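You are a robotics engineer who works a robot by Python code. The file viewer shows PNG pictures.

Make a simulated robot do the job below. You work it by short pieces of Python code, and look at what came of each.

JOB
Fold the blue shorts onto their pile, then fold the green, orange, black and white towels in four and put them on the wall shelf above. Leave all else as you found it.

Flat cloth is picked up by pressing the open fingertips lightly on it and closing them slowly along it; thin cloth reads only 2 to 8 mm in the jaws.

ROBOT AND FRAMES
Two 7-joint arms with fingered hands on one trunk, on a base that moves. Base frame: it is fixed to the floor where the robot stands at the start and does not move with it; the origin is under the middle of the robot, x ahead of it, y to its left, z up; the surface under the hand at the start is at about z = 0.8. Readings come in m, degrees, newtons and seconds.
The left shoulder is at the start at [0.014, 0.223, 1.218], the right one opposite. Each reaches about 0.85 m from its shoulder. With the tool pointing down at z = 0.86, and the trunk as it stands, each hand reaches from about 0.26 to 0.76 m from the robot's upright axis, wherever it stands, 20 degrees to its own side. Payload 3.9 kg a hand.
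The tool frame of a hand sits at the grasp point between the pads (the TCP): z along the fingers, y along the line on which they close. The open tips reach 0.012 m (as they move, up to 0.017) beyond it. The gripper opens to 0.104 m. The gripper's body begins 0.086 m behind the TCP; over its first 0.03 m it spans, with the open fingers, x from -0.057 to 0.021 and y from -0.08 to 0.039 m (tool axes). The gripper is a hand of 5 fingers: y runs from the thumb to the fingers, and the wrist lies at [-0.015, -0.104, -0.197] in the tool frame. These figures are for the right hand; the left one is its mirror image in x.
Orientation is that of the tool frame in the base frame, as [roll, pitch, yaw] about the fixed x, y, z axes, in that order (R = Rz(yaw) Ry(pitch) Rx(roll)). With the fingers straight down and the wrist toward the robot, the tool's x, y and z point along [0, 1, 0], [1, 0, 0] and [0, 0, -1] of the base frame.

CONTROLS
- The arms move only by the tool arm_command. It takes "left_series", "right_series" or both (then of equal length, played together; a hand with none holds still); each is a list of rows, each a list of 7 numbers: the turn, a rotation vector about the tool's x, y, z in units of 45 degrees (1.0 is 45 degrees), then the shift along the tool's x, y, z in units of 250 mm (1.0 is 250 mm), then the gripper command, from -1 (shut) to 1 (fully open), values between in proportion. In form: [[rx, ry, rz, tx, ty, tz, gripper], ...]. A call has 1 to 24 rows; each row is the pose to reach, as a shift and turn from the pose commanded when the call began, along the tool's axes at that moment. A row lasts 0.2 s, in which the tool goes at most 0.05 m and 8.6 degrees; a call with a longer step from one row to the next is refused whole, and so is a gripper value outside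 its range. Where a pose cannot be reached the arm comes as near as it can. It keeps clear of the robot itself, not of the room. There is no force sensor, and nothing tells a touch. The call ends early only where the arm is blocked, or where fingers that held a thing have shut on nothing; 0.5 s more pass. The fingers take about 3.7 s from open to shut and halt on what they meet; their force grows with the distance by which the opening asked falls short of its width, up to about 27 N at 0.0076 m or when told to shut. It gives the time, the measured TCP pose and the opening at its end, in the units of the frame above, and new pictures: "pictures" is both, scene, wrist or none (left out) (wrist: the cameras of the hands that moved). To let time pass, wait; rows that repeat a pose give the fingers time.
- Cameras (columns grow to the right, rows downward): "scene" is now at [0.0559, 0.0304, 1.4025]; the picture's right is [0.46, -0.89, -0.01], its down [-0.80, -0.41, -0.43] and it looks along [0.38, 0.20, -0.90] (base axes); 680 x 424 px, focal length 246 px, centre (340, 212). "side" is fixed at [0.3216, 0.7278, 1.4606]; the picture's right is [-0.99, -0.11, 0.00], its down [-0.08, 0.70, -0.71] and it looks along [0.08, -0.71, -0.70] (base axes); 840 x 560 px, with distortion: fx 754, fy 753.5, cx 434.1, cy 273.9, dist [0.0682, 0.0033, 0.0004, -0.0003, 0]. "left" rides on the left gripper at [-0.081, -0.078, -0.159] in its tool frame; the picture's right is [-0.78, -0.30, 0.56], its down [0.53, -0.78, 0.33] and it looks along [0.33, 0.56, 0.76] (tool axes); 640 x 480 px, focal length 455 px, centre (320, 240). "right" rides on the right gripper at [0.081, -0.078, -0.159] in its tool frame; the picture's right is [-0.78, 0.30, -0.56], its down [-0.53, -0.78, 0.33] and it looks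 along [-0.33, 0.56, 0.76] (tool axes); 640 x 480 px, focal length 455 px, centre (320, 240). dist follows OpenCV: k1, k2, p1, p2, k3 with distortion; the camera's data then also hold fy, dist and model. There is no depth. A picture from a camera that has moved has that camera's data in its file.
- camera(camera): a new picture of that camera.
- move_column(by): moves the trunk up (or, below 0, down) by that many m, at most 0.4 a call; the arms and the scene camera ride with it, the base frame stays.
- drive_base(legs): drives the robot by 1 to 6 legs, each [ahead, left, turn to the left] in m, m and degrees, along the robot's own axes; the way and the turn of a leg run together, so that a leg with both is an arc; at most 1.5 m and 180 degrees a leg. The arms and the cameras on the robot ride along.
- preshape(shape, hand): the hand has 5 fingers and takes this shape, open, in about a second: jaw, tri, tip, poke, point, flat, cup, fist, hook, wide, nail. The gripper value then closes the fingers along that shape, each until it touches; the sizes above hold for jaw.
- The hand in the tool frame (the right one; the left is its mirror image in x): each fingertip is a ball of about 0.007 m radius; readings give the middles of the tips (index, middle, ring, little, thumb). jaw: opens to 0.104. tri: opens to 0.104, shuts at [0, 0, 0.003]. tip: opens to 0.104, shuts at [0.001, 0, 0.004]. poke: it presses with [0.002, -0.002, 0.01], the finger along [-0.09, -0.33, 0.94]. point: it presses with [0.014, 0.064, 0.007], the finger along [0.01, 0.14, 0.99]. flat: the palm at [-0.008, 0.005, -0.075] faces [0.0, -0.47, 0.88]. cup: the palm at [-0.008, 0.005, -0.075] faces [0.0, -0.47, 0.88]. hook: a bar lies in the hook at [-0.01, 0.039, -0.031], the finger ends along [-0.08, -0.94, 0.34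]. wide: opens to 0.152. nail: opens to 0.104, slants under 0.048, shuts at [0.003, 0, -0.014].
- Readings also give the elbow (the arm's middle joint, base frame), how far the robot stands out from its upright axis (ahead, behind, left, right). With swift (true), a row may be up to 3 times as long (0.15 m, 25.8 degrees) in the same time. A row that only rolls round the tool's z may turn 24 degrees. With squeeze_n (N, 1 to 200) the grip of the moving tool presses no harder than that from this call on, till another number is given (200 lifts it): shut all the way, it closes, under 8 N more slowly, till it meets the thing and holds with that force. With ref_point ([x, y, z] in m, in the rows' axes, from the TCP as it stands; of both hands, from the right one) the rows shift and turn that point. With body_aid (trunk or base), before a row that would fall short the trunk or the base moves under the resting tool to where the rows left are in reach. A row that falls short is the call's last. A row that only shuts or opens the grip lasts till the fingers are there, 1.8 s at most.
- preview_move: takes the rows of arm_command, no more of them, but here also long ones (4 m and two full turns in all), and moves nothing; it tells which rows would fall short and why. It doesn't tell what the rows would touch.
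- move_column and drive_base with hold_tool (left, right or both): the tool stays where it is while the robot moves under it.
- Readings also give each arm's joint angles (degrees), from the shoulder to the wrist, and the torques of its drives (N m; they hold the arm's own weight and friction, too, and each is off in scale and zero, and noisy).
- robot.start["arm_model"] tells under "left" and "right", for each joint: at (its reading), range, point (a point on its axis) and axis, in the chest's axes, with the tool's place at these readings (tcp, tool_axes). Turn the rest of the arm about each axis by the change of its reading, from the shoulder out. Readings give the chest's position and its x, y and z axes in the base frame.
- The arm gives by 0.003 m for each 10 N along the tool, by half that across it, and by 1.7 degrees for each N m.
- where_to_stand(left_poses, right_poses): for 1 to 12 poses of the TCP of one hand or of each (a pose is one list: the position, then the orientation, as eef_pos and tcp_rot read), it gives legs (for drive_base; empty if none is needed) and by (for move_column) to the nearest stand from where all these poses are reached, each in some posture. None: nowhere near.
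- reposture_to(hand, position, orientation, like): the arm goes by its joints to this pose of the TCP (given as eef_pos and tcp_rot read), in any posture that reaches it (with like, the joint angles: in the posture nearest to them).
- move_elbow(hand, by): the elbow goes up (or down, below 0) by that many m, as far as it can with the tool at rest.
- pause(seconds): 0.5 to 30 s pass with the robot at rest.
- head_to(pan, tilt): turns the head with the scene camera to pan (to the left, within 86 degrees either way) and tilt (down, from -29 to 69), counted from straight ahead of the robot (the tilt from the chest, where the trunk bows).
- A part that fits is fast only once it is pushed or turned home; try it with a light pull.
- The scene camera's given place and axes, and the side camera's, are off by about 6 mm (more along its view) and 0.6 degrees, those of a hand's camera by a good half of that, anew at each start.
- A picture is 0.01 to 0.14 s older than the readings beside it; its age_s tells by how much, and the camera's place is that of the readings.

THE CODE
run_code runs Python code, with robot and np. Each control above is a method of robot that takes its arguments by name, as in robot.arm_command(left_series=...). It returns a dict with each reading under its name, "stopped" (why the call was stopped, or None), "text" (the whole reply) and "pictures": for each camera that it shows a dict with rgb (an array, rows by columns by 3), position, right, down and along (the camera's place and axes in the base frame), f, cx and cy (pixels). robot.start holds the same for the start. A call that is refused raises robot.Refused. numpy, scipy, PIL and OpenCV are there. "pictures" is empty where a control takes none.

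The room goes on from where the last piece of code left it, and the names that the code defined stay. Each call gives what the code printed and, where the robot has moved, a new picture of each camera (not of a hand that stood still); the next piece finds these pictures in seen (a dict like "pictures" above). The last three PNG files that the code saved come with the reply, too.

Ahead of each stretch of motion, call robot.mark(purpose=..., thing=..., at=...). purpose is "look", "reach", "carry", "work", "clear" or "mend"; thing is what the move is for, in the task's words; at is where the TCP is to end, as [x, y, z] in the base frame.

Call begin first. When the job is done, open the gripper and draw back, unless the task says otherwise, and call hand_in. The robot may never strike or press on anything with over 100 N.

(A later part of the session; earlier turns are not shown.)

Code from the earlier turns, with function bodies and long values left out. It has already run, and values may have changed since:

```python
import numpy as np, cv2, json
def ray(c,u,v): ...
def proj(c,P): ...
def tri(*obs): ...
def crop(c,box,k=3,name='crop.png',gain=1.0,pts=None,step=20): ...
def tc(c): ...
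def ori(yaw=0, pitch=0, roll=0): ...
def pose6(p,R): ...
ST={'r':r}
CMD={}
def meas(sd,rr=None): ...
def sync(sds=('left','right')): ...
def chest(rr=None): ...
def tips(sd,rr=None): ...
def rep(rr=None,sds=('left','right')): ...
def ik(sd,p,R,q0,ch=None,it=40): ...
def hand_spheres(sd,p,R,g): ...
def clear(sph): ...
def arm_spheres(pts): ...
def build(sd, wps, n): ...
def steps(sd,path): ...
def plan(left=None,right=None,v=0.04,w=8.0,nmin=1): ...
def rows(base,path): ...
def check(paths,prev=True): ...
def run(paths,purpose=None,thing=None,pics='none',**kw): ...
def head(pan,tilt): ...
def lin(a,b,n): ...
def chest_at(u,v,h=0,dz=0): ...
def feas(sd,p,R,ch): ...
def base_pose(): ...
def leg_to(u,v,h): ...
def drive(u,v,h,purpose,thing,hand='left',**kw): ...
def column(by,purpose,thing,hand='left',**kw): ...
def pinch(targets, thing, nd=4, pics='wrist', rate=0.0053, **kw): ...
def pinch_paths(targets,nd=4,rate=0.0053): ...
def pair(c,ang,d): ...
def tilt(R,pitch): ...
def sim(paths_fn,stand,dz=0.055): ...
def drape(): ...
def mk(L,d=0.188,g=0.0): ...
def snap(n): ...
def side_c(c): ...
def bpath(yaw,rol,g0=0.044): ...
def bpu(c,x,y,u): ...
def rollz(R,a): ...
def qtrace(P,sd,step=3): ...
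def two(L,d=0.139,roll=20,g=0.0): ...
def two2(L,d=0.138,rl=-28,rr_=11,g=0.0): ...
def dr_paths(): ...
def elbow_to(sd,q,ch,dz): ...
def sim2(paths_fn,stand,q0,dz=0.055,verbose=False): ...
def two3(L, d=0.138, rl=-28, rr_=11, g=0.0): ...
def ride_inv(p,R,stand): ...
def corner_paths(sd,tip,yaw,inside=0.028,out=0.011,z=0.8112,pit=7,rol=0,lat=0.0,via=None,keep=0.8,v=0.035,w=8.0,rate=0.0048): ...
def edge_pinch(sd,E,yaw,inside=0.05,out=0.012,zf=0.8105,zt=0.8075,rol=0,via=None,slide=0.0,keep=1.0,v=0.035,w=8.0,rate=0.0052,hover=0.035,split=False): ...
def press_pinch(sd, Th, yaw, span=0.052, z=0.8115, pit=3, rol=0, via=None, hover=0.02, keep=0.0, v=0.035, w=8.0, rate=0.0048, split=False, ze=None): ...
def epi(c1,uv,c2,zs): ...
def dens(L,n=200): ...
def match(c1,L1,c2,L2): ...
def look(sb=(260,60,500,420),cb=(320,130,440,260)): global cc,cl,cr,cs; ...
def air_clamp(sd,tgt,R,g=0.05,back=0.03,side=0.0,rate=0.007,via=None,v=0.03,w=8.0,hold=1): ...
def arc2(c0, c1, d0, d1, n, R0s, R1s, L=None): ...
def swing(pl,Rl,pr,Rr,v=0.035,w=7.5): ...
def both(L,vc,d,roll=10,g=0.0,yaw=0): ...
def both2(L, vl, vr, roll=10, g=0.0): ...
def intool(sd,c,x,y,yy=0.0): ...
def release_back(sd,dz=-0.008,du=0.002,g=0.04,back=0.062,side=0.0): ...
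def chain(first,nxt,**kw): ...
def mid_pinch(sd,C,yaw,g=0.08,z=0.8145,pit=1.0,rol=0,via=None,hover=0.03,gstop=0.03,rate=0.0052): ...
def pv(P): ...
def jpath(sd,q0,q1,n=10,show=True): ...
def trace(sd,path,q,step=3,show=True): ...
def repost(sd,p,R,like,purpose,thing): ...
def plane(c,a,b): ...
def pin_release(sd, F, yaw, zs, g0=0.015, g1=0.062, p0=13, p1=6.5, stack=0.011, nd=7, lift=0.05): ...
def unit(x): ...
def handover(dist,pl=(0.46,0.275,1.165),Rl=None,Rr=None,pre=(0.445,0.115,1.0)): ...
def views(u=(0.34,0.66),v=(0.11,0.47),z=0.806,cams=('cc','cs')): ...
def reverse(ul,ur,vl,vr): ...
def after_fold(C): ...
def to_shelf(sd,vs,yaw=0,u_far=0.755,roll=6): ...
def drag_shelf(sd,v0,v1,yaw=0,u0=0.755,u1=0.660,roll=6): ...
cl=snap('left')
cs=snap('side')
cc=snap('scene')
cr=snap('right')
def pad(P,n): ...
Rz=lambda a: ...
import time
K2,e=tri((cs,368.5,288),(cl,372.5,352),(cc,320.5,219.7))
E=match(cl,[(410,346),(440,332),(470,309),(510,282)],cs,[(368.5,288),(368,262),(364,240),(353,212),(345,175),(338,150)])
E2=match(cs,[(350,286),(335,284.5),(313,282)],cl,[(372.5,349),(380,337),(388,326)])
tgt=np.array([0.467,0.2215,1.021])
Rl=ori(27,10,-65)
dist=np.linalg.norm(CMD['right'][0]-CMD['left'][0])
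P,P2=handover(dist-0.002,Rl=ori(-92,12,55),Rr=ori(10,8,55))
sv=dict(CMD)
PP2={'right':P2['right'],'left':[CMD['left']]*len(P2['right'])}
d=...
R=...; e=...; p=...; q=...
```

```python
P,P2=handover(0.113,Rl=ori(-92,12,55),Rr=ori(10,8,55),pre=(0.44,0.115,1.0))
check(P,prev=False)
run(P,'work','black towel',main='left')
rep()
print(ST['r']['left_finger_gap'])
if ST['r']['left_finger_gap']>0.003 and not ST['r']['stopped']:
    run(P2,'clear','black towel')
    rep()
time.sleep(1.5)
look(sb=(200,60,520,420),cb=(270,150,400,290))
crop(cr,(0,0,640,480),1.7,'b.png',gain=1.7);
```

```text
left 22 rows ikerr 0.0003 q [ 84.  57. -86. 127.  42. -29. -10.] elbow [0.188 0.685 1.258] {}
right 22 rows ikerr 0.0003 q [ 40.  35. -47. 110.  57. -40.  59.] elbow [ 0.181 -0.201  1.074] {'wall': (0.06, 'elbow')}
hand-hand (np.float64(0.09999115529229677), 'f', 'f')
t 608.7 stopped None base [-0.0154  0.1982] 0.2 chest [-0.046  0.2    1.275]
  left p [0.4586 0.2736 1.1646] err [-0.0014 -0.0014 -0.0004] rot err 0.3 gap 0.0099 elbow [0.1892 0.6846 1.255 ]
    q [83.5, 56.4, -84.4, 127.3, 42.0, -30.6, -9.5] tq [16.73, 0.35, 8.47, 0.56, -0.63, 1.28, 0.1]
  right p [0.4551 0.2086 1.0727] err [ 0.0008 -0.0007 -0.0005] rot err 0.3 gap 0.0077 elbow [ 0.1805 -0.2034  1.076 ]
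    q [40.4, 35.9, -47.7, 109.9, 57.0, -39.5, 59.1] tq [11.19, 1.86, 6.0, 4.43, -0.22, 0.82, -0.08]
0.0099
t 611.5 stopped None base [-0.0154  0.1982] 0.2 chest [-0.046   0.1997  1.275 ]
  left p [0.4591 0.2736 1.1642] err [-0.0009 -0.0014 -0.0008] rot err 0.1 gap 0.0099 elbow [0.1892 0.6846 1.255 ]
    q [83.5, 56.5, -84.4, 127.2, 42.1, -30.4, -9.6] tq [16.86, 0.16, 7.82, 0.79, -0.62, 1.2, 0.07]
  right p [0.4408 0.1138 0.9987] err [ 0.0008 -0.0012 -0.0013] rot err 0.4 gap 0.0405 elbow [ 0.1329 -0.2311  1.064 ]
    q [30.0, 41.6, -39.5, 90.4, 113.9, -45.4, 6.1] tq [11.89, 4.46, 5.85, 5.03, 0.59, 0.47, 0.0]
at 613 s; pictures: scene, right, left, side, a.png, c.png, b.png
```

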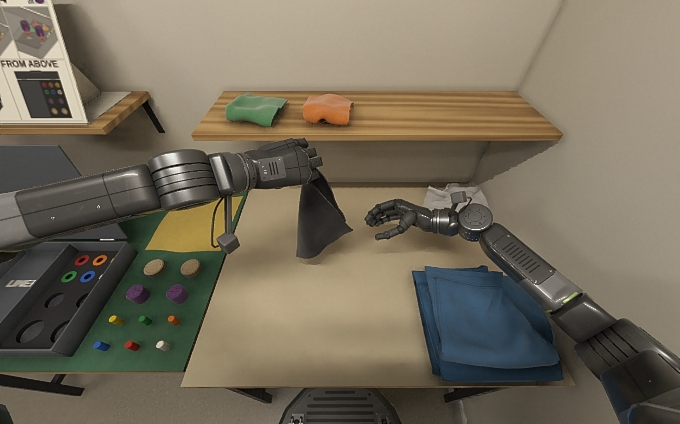

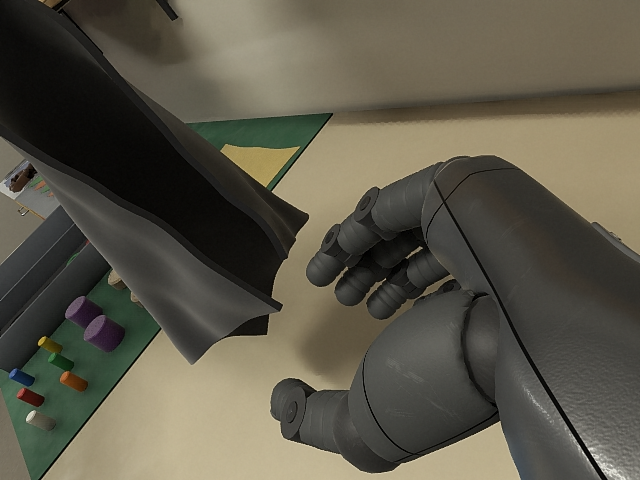

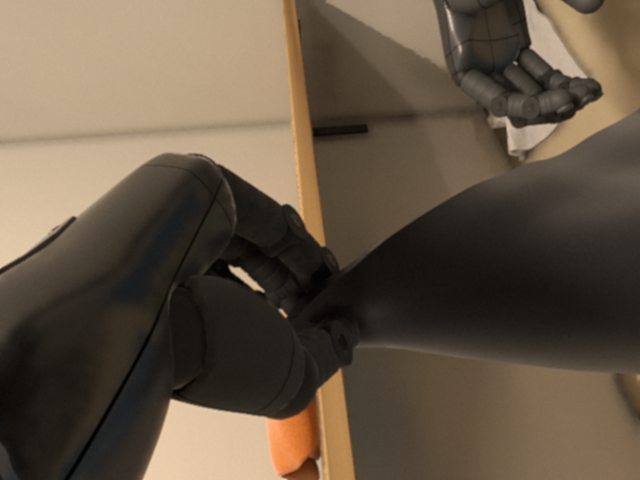

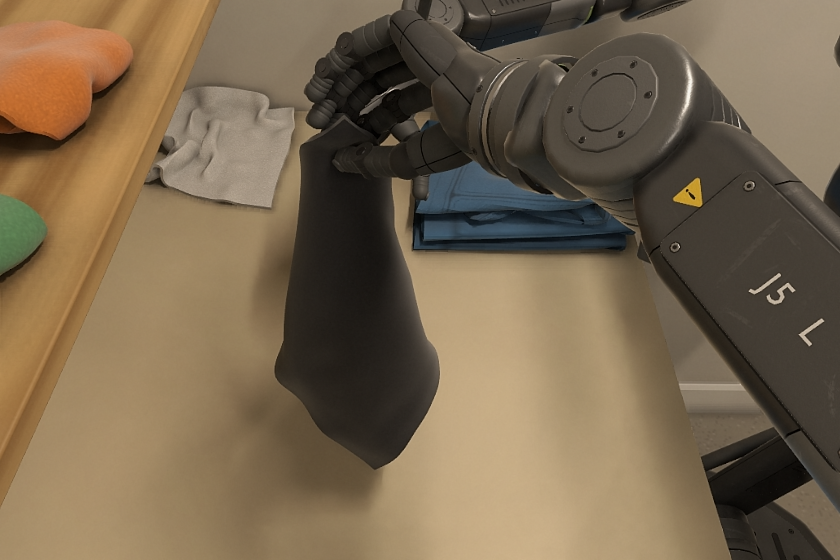

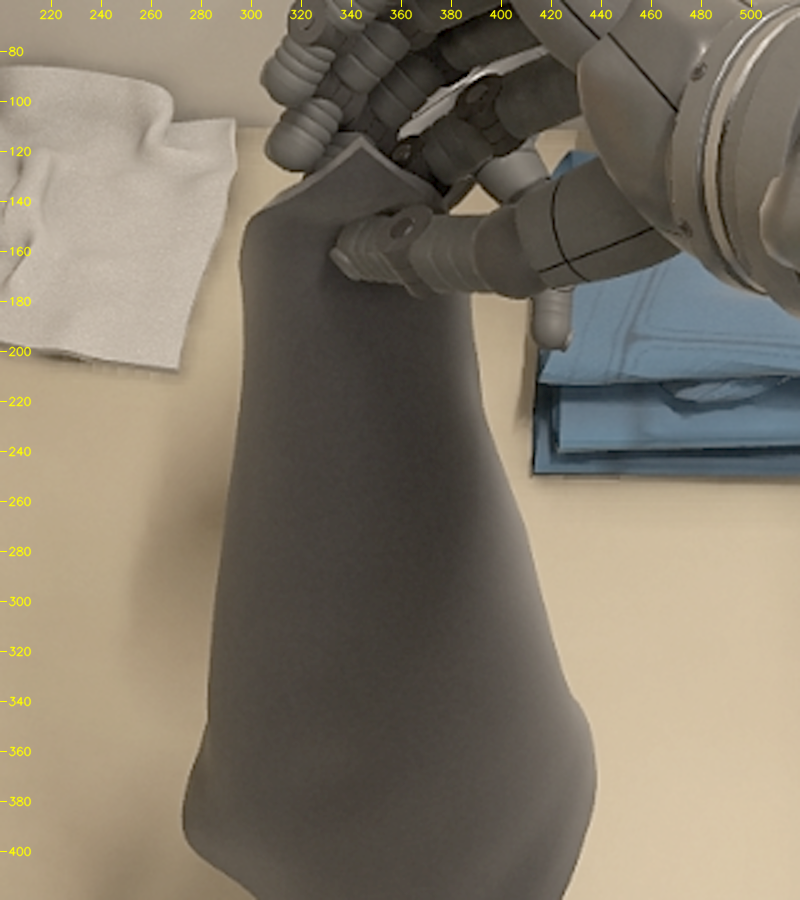

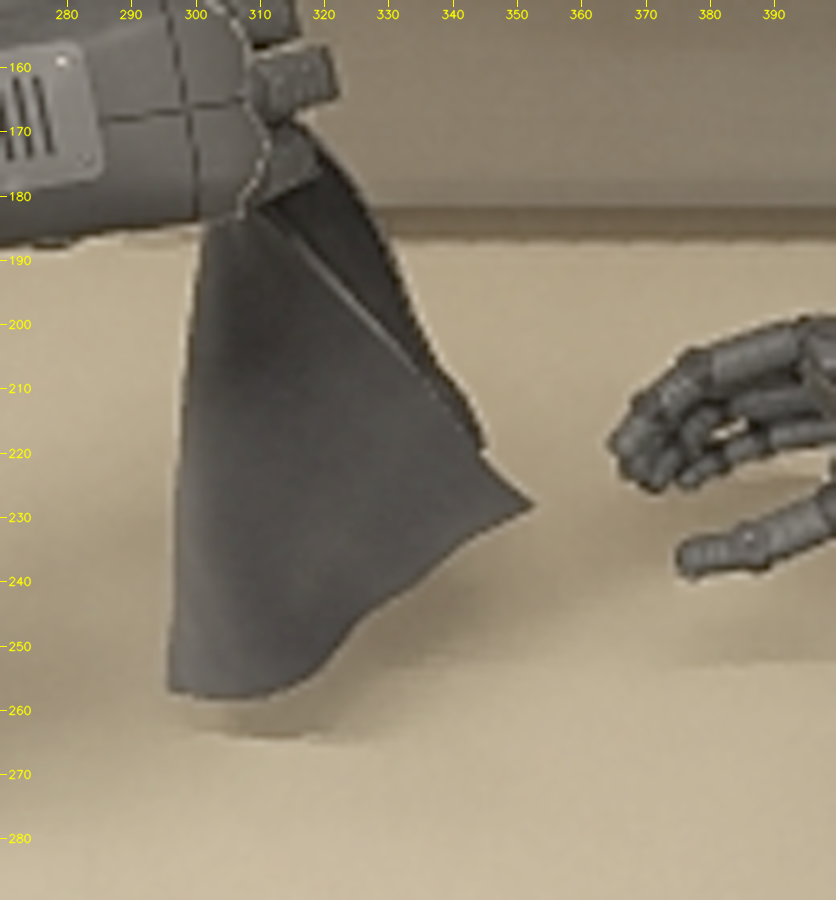

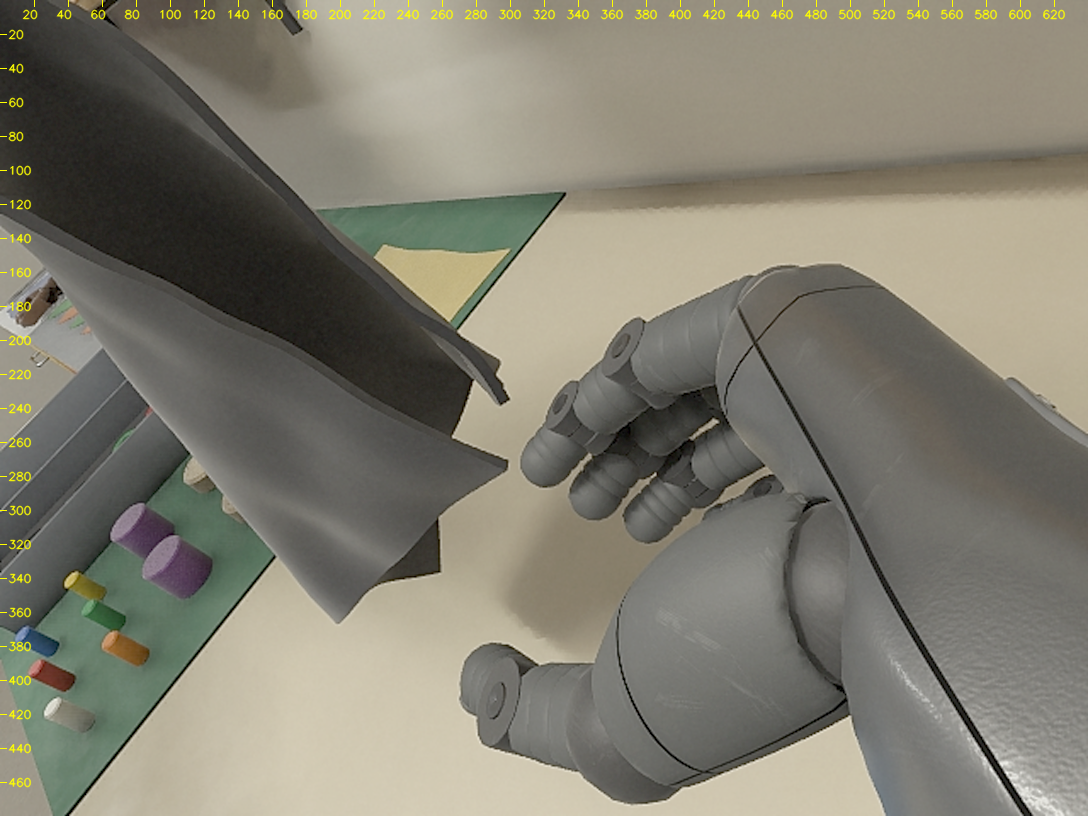

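```python
print(tri((cr,298,273),(cc,352.5,228)),tri((cr,297,236),(cc,345,219)))
time.sleep(2)
cr=snap('right');cc=snap('scene');cs=snap('side');cl=snap('left')
crop(cr,(120,120,380,400),3.4,'b.png',gain=1.7);crop(cc,(290,170,390,270),9,'c.png',gain=1.6,step=10);
```

```text
(array([0.4648, 0.1686, 0.9731]), [0.0056, 0.0056]) (array([0.4883, 0.1873, 0.9777]), [0.0027, 0.0027])
at 616 s; pictures: b.png, c.png
```

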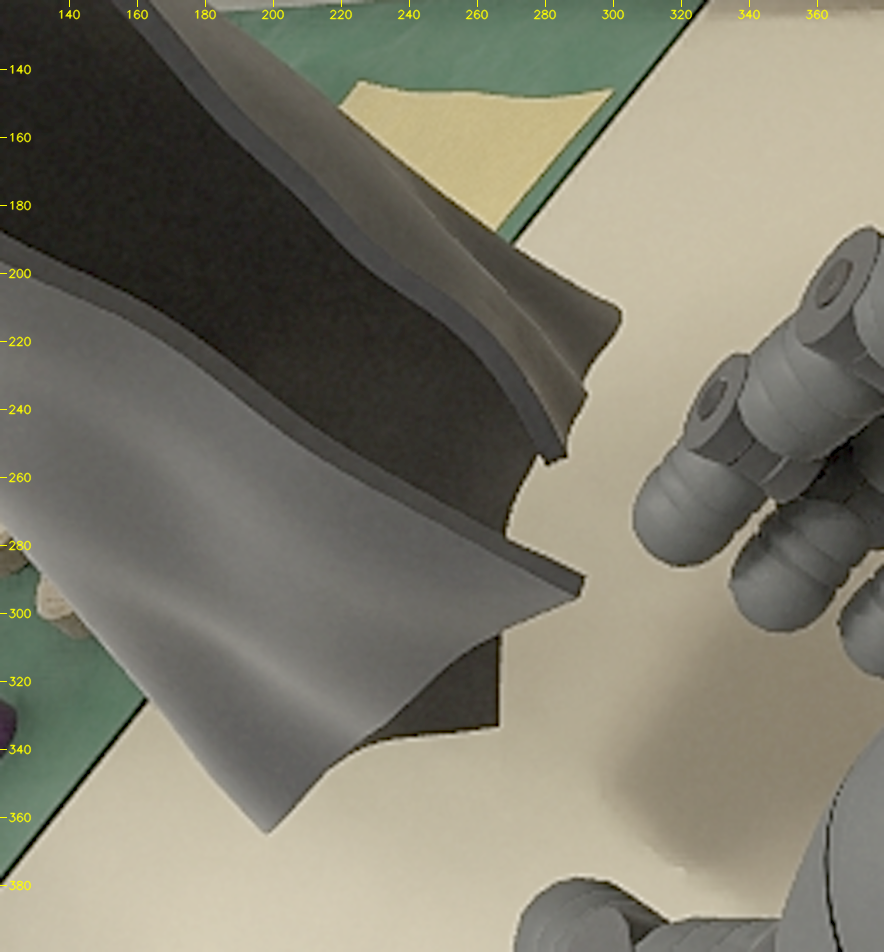

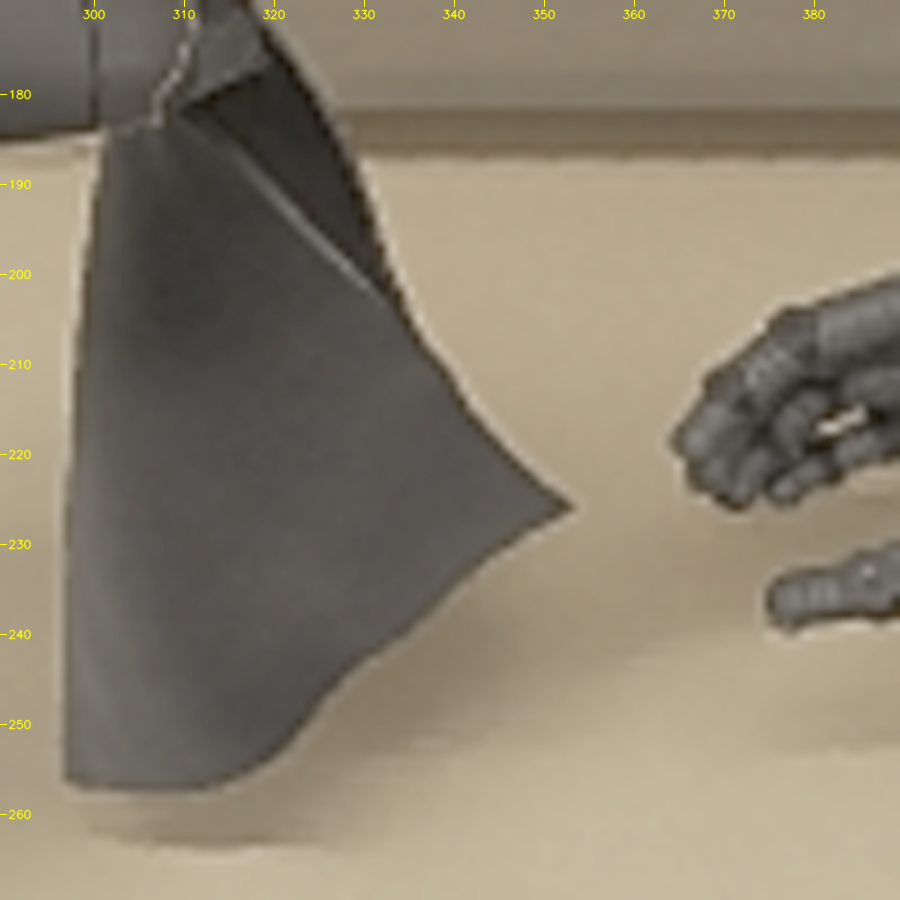

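```python
K1,e=tri((cr,291,292),(cc,353.3,226));print(K1,e)
E=match(cr,[(260,276),(220,254),(170,220),(120,191)],cc,[(353.3,226),(346,219.5),(340,212),(332,202.5),(318,189)])
E2=match(cr,[(268,305),(245,322),(220,343),(198,363)],cc,[(353.3,226),(344,231),(335,239),(326,245),(320,253),(310,257.5),(297,256)])
print('far corner candidates')
for d in (0.24,0.25,0.26,0.27,0.28,0.29,0.30):
    x=cr['position']+ray(cr,283,254)*d;print(d,x.round(3),proj(cc,x).round(1),round(np.linalg.norm(x-CMD['left'][0]),3))
print('K1 dist',np.linalg.norm(K1-CMD['left'][0]),np.linalg.norm(K1-cr['position']))
p,R=meas('right');print('in tool',R.T@(K1-p),[ (R.T@(x-p)).round(3) for x in list(E)+list(E2)])
```

```text
[0.4584 0.1651 0.978 ] [0.0018, 0.0018]
(260, 276) (array([0.4529, 0.1715, 0.9949]), [0.0002, 0.0002])
(220, 254) (array([0.4498, 0.1842, 1.015 ]), [0.0001, 0.0001])
(170, 220) (array([0.4477, 0.1975, 1.0419]), [0.0001, 0.0001])
(120, 191) (array([0.444 , 0.209 , 1.0663]), [0.0002, 0.0002])
(268, 305) (array([0.4498, 0.1975, 0.959 ]), [0.0002, 0.0002])
(245, 322) (array([0.4354, 0.2182, 0.9498]), [0.0, 0.0])
(220, 343) (array([0.4167, 0.2447, 0.9365]), [0.0001, 0.0001])
(198, 363) (array([0.399 , 0.2656, 0.9286]), [0.0026, 0.0026])
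far corner candidates
0.24 [0.468 0.164 0.997] [354.  219.1] 0.202
0.25 [0.471 0.172 0.991] [350.8 219.7] 0.202
0.26 [0.474 0.18  0.985] [347.7 220.4] 0.204
0.27 [0.476 0.188 0.98 ] [344.7 221. ] 0.205
0.28 [0.479 0.196 0.974] [341.7 221.6] 0.208
0.29 [0.481 0.204 0.968] [338.8 222.2] 0.21
0.3 [0.484 0.211 0.963] [335.9 222.8] 0.213
K1 dist 0.21690912843861604 0.2493723852302401
in tool [-0.0037  0.034   0.0469] [array([0.015, 0.031, 0.048]), array([0.038, 0.033, 0.053]), array([0.068, 0.035, 0.055]), array([0.095, 0.036, 0.057]), array([-0.009,  0.037,  0.085]), array([-0.009,  0.03 ,  0.111]), array([-0.01 ,  0.022,  0.145]), array([-0.007,  0.012,  0.172])]
at 616 s; pictures: none, as the robot has not moved
```

```python
tgt=np.array([0.4497,0.188,0.990]);Rr=ori(20,0,68)
PA=air_clamp('right',tgt,Rr,g=0.033,back=0.04,side=-0.005)
for p,R,g in PA: print(p.round(3),round(g,3))
k=[i for i,x in enumerate(PA) if np.linalg.norm(x[0]-tgt)<0.004][0]+1;print(k)
check({'right':PA},prev=False)
run({'right':PA[:k]},'reach','black towel')
cr=snap('right');cc=snap('scene');cs=snap('side');cl=snap('left')
crop(cr,(120,120,480,460),2.8,'b.png',gain=1.7);crop(cc,(290,170,390,270),9,'c.png',gain=1.6,step=10);
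```

```text
[0.451 0.13  1.004] 0.038
[0.458 0.151 1.005] 0.033
[0.455 0.172 0.999] 0.029
[0.447 0.187 0.99 ] 0.026
[0.448 0.187 0.99 ] 0.02
[0.449 0.188 0.99 ] 0.013
[0.449 0.188 0.99 ] 0.007
[0.45  0.188 0.99 ] 0.0
[0.45  0.188 0.99 ] 0.0
4
right 9 rows ikerr 0.0000 q [ 35.  34. -47.  88. 105. -39.  13.] elbow [ 0.164 -0.193  1.052] {'wall': (0.057, 'elbow')}
at 618 s; pictures: scene, right, side, b.png, c.png
```

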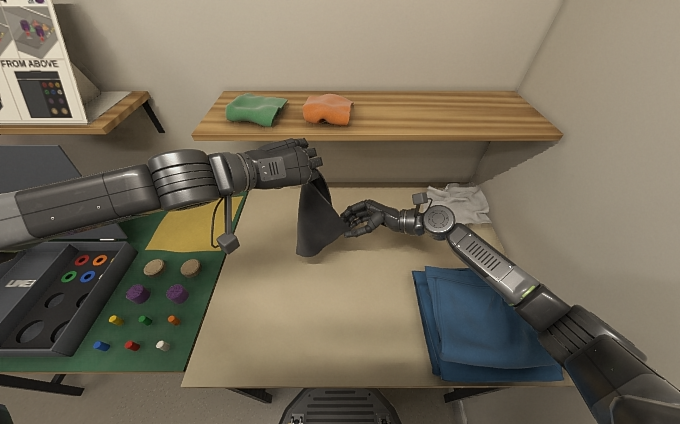

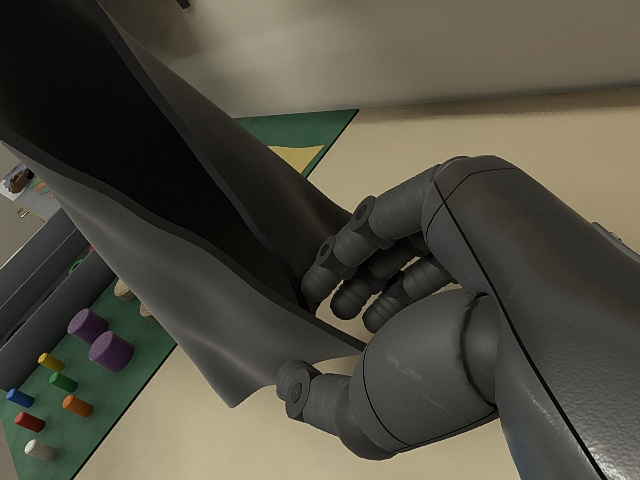

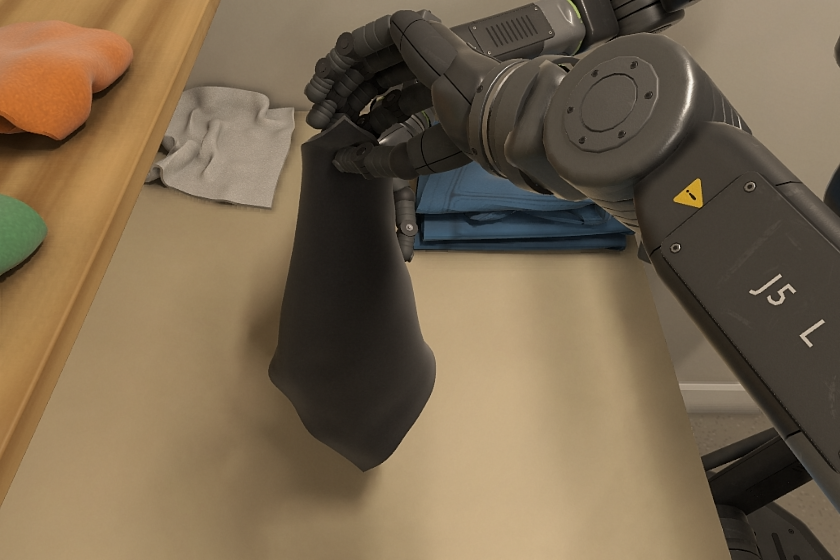

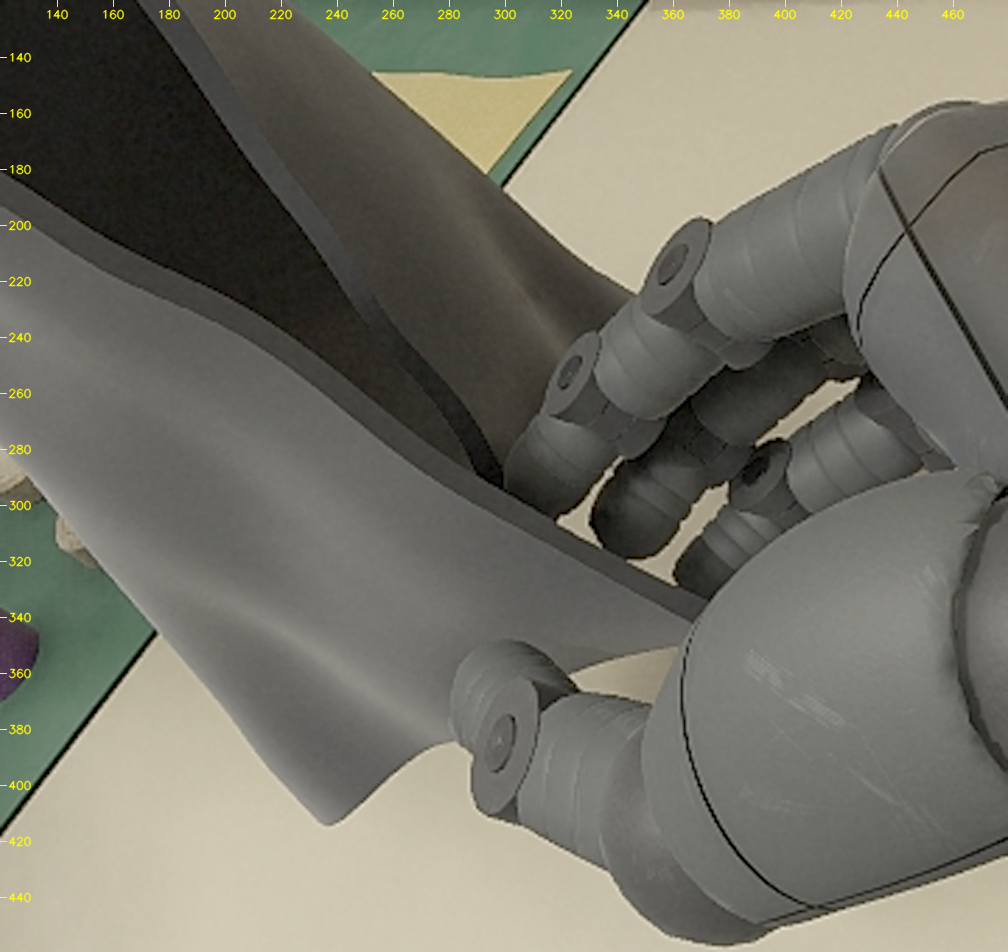

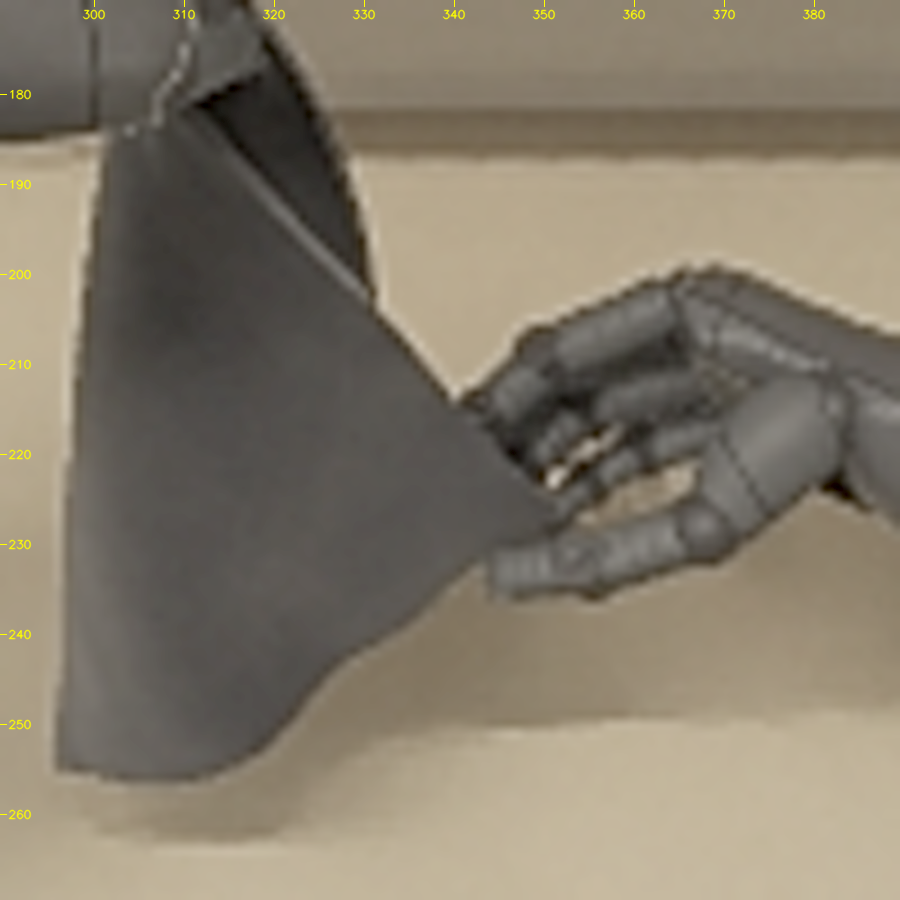

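```python
run({'right':PA[k:]},'reach','black towel',squeeze_n=12)
rep()
cr=snap('right');cc=snap('scene');cs=snap('side');cl=snap('left')
crop(cr,(120,120,480,460),2.8,'b.png',gain=1.7);crop(cc,(290,170,390,270),9,'c.png',gain=1.6,step=10);
print(np.linalg.norm(CMD['right'][0]-CMD['left'][0]))
```

```text
t 620.4 stopped None base [-0.0154  0.1982] 0.2 chest [-0.0459  0.2     1.275 ]
  left p [0.4589 0.2739 1.1641] err [-0.0011 -0.0011 -0.0009] rot err 0.1 gap 0.0099 elbow [0.1892 0.6846 1.255 ]
    q [83.5, 56.5, -84.4, 127.2, 42.1, -30.5, -9.6] tq [17.19, 0.45, 7.58, 0.33, -0.59, 1.17, 0.08]
  right p [0.4502 0.1874 0.9889] err [ 0.0005 -0.0006 -0.0011] rot err 0.4 gap 0.0071 elbow [ 0.1608 -0.1911  1.049 ]
    q [33.8, 33.3, -45.7, 88.5, 105.0, -39.7, 12.6] tq [11.94, 2.72, 5.68, 5.22, 0.57, 0.49, -0.07]
0.19570408784693288
at 621 s; pictures: scene, right, side, b.png, c.png
```

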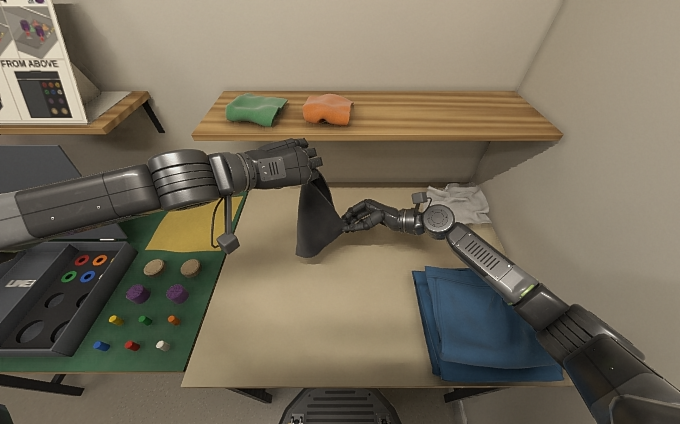

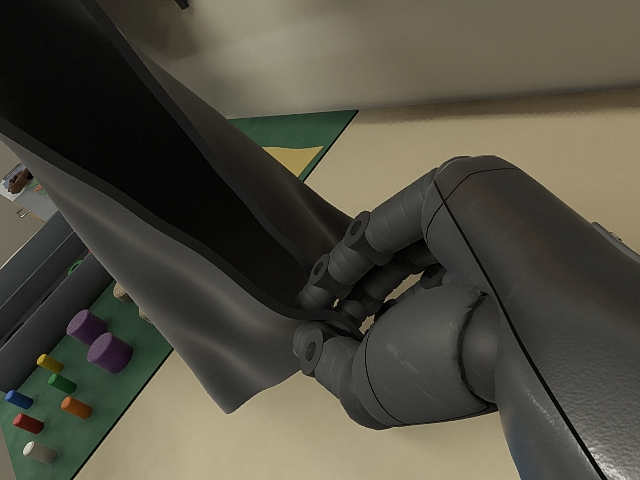

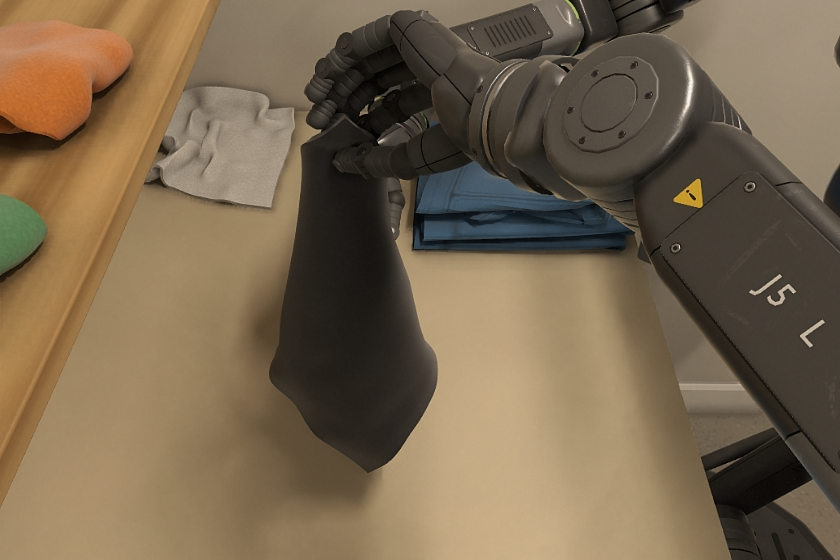

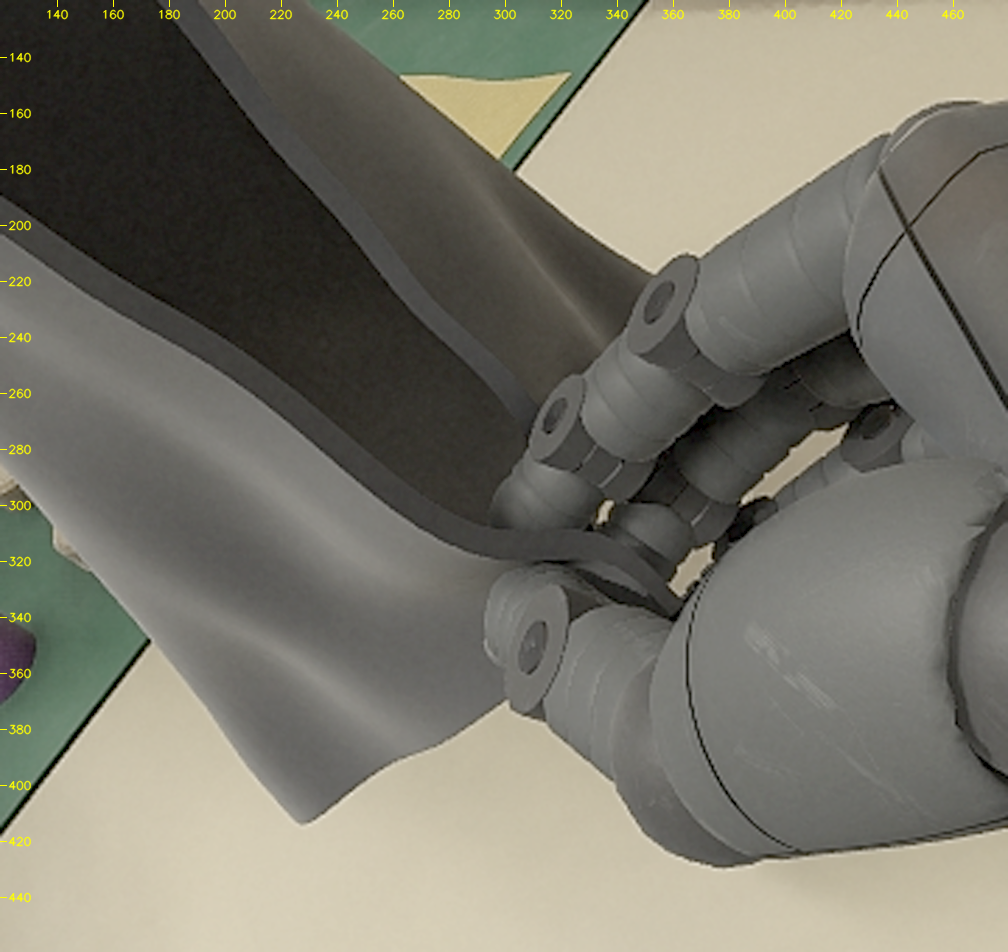

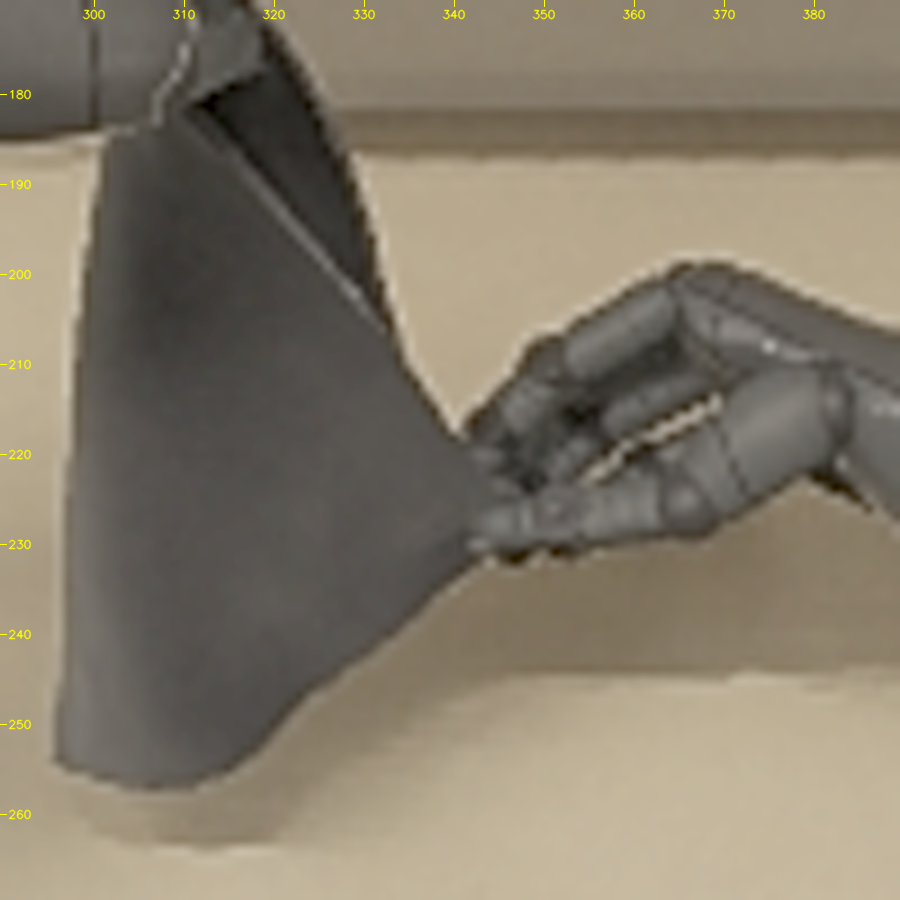

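```python
VC=0.215
P=swing((0.40,VC+0.098,1.06),ori(0,16,-10),(0.40,VC-0.098,1.06),ori(0,16,10))
check(P)
q=ST['r']['left_joint angles'];q2=ST['r']['right_joint angles']
for (p,R,g),(p2,R2,g2) in list(zip(P['left'],P['right']))[::2]:
    q,e=ik('left',p,R,q);q2,e2=ik('right',p2,R2,q2);print(q.round(0),q2.round(0),p.round(3),p2.round(3))
```

```text
left 16 rows ikerr 0.0002 q [ 52.  46. -63. 137.  20. -86.  78.] elbow [0.186 0.648 1.135] {}
right 16 rows ikerr 0.0000 q [ 49.  38. -60. 136.  17. -92.  75.] elbow [ 0.202 -0.211  1.106] {'wall': (0.026, 'elbow')}
hand-hand (np.float64(0.02768126451010597), 'cam', 'cam')
preview: every row is in reach
left fingertips at the last pose, as now bent (base frame): [[0.372, 0.351, 1.061], [0.368, 0.368, 1.059], [0.365, 0.383, 1.058], [0.362, 0.401, 1.067], [0.356, 0.354, 1.059]]
right fingertips at the last pose, as now bent (base frame): [[0.394, 0.169, 1.06], [0.394, 0.153, 1.056], [0.394, 0.137, 1.055], [0.396, 0.119, 1.065], [0.381, 0.162, 1.057]]
[ 81.  57. -83. 128.  40. -32.  -5.] [ 35.  35. -48.  91. 101. -38.  17.] [0.458 0.278 1.162] [0.448 0.184 0.991]
[ 76.  57. -78. 130.  33. -38.   7.] [ 37.  41. -52.  98.  90. -34.  29.] [0.452 0.286 1.154] [0.442 0.172 0.996]
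[ 70.  57. -73. 133.  28. -46.  20.] [ 40.  45. -55. 107.  71. -34.  47.] [0.444 0.295 1.143] [0.436 0.159 1.002]
[ 65.  56. -70. 136.  23. -55.  34.] [ 40.  47. -54. 115.  53. -42.  61.] [0.435 0.303 1.128] [0.428 0.146 1.012]
[ 61.  54. -68. 137.  21. -64.  46.] [ 40.  47. -53. 122.  40. -53.  69.] [0.426 0.309 1.112] [0.421 0.135 1.023]
[ 58.  52. -66. 138.  19. -72.  58.] [ 42.  45. -54. 128.  31. -66.  73.] [0.417 0.313 1.094] [0.413 0.126 1.035]
[ 55.  49. -64. 138.  19. -79.  67.] [ 45.  43. -56. 132.  24. -78.  75.] [0.409 0.314 1.078] [0.407 0.121 1.047]
[ 52.  47. -63. 138.  20. -84.  75.] [ 48.  39. -59. 135.  19. -88.  75.] [0.402 0.314 1.065] [0.402 0.118 1.056]
at 621 s; pictures: scene, side
```

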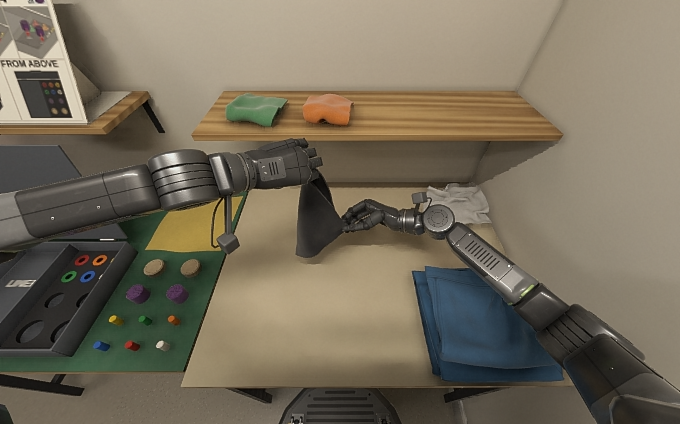

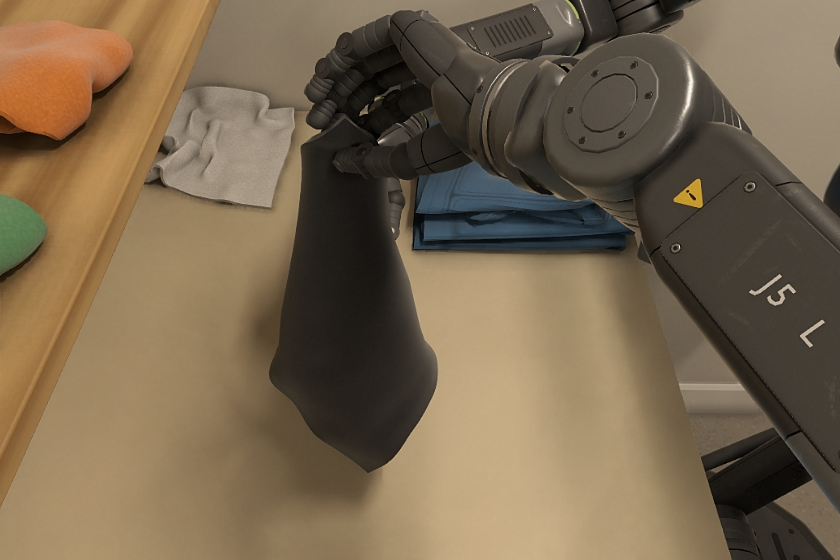

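```python
VC=0.27
P=swing((0.40,VC+0.098,1.06),ori(0,16,-10),(0.40,VC-0.098,1.06),ori(0,16,10))
check(P,prev=False)
run(P,'work','black towel',main='left')
rep()
time.sleep(1.0)
look(sb=(200,100,560,460),cb=(240,160,400,320))
crop(cr,(0,100,640,480),1.6,'b.png',gain=1.7);
```

```text
left 16 rows ikerr 0.0003 q [ 52.  60. -63. 139.  25. -74.  78.] elbow [0.14  0.697 1.173] {}
right 16 rows ikerr 0.0001 q [ 52.  27. -65. 131.  13. -98.  77.] elbow [ 0.234 -0.156  1.097] {'wall': (0.043, 'elbow')}
hand-hand (np.float64(0.027681264510105913), 'cam', 'cam')
t 625.2 stopped None base [-0.0154  0.1982] 0.2 chest [-0.0464  0.2007  1.2746]
  left p [0.3989 0.3666 1.06  ] err [-0.0011 -0.0014  0.    ] rot err 0.3 gap 0.0092 elbow [0.1421 0.6952 1.171 ]
    q [52.2, 59.3, -62.2, 139.0, 25.2, -75.6, 77.6] tq [14.48, 4.69, 6.22, 2.47, -1.26, 0.6, 0.06]
  right p [0.4005 0.1714 1.0599] err [ 0.0005 -0.0006 -0.0001] rot err 0.2 gap 0.0067 elbow [ 0.2325 -0.1552  1.095 ]
    q [51.4, 26.9, -64.6, 131.1, 12.4, -98.0, 76.6] tq [11.27, 0.57, 5.18, 3.02, -0.94, 0.43, -0.06]
at 626 s; pictures: scene, right, left, side, a.png, c.png, b.png
```

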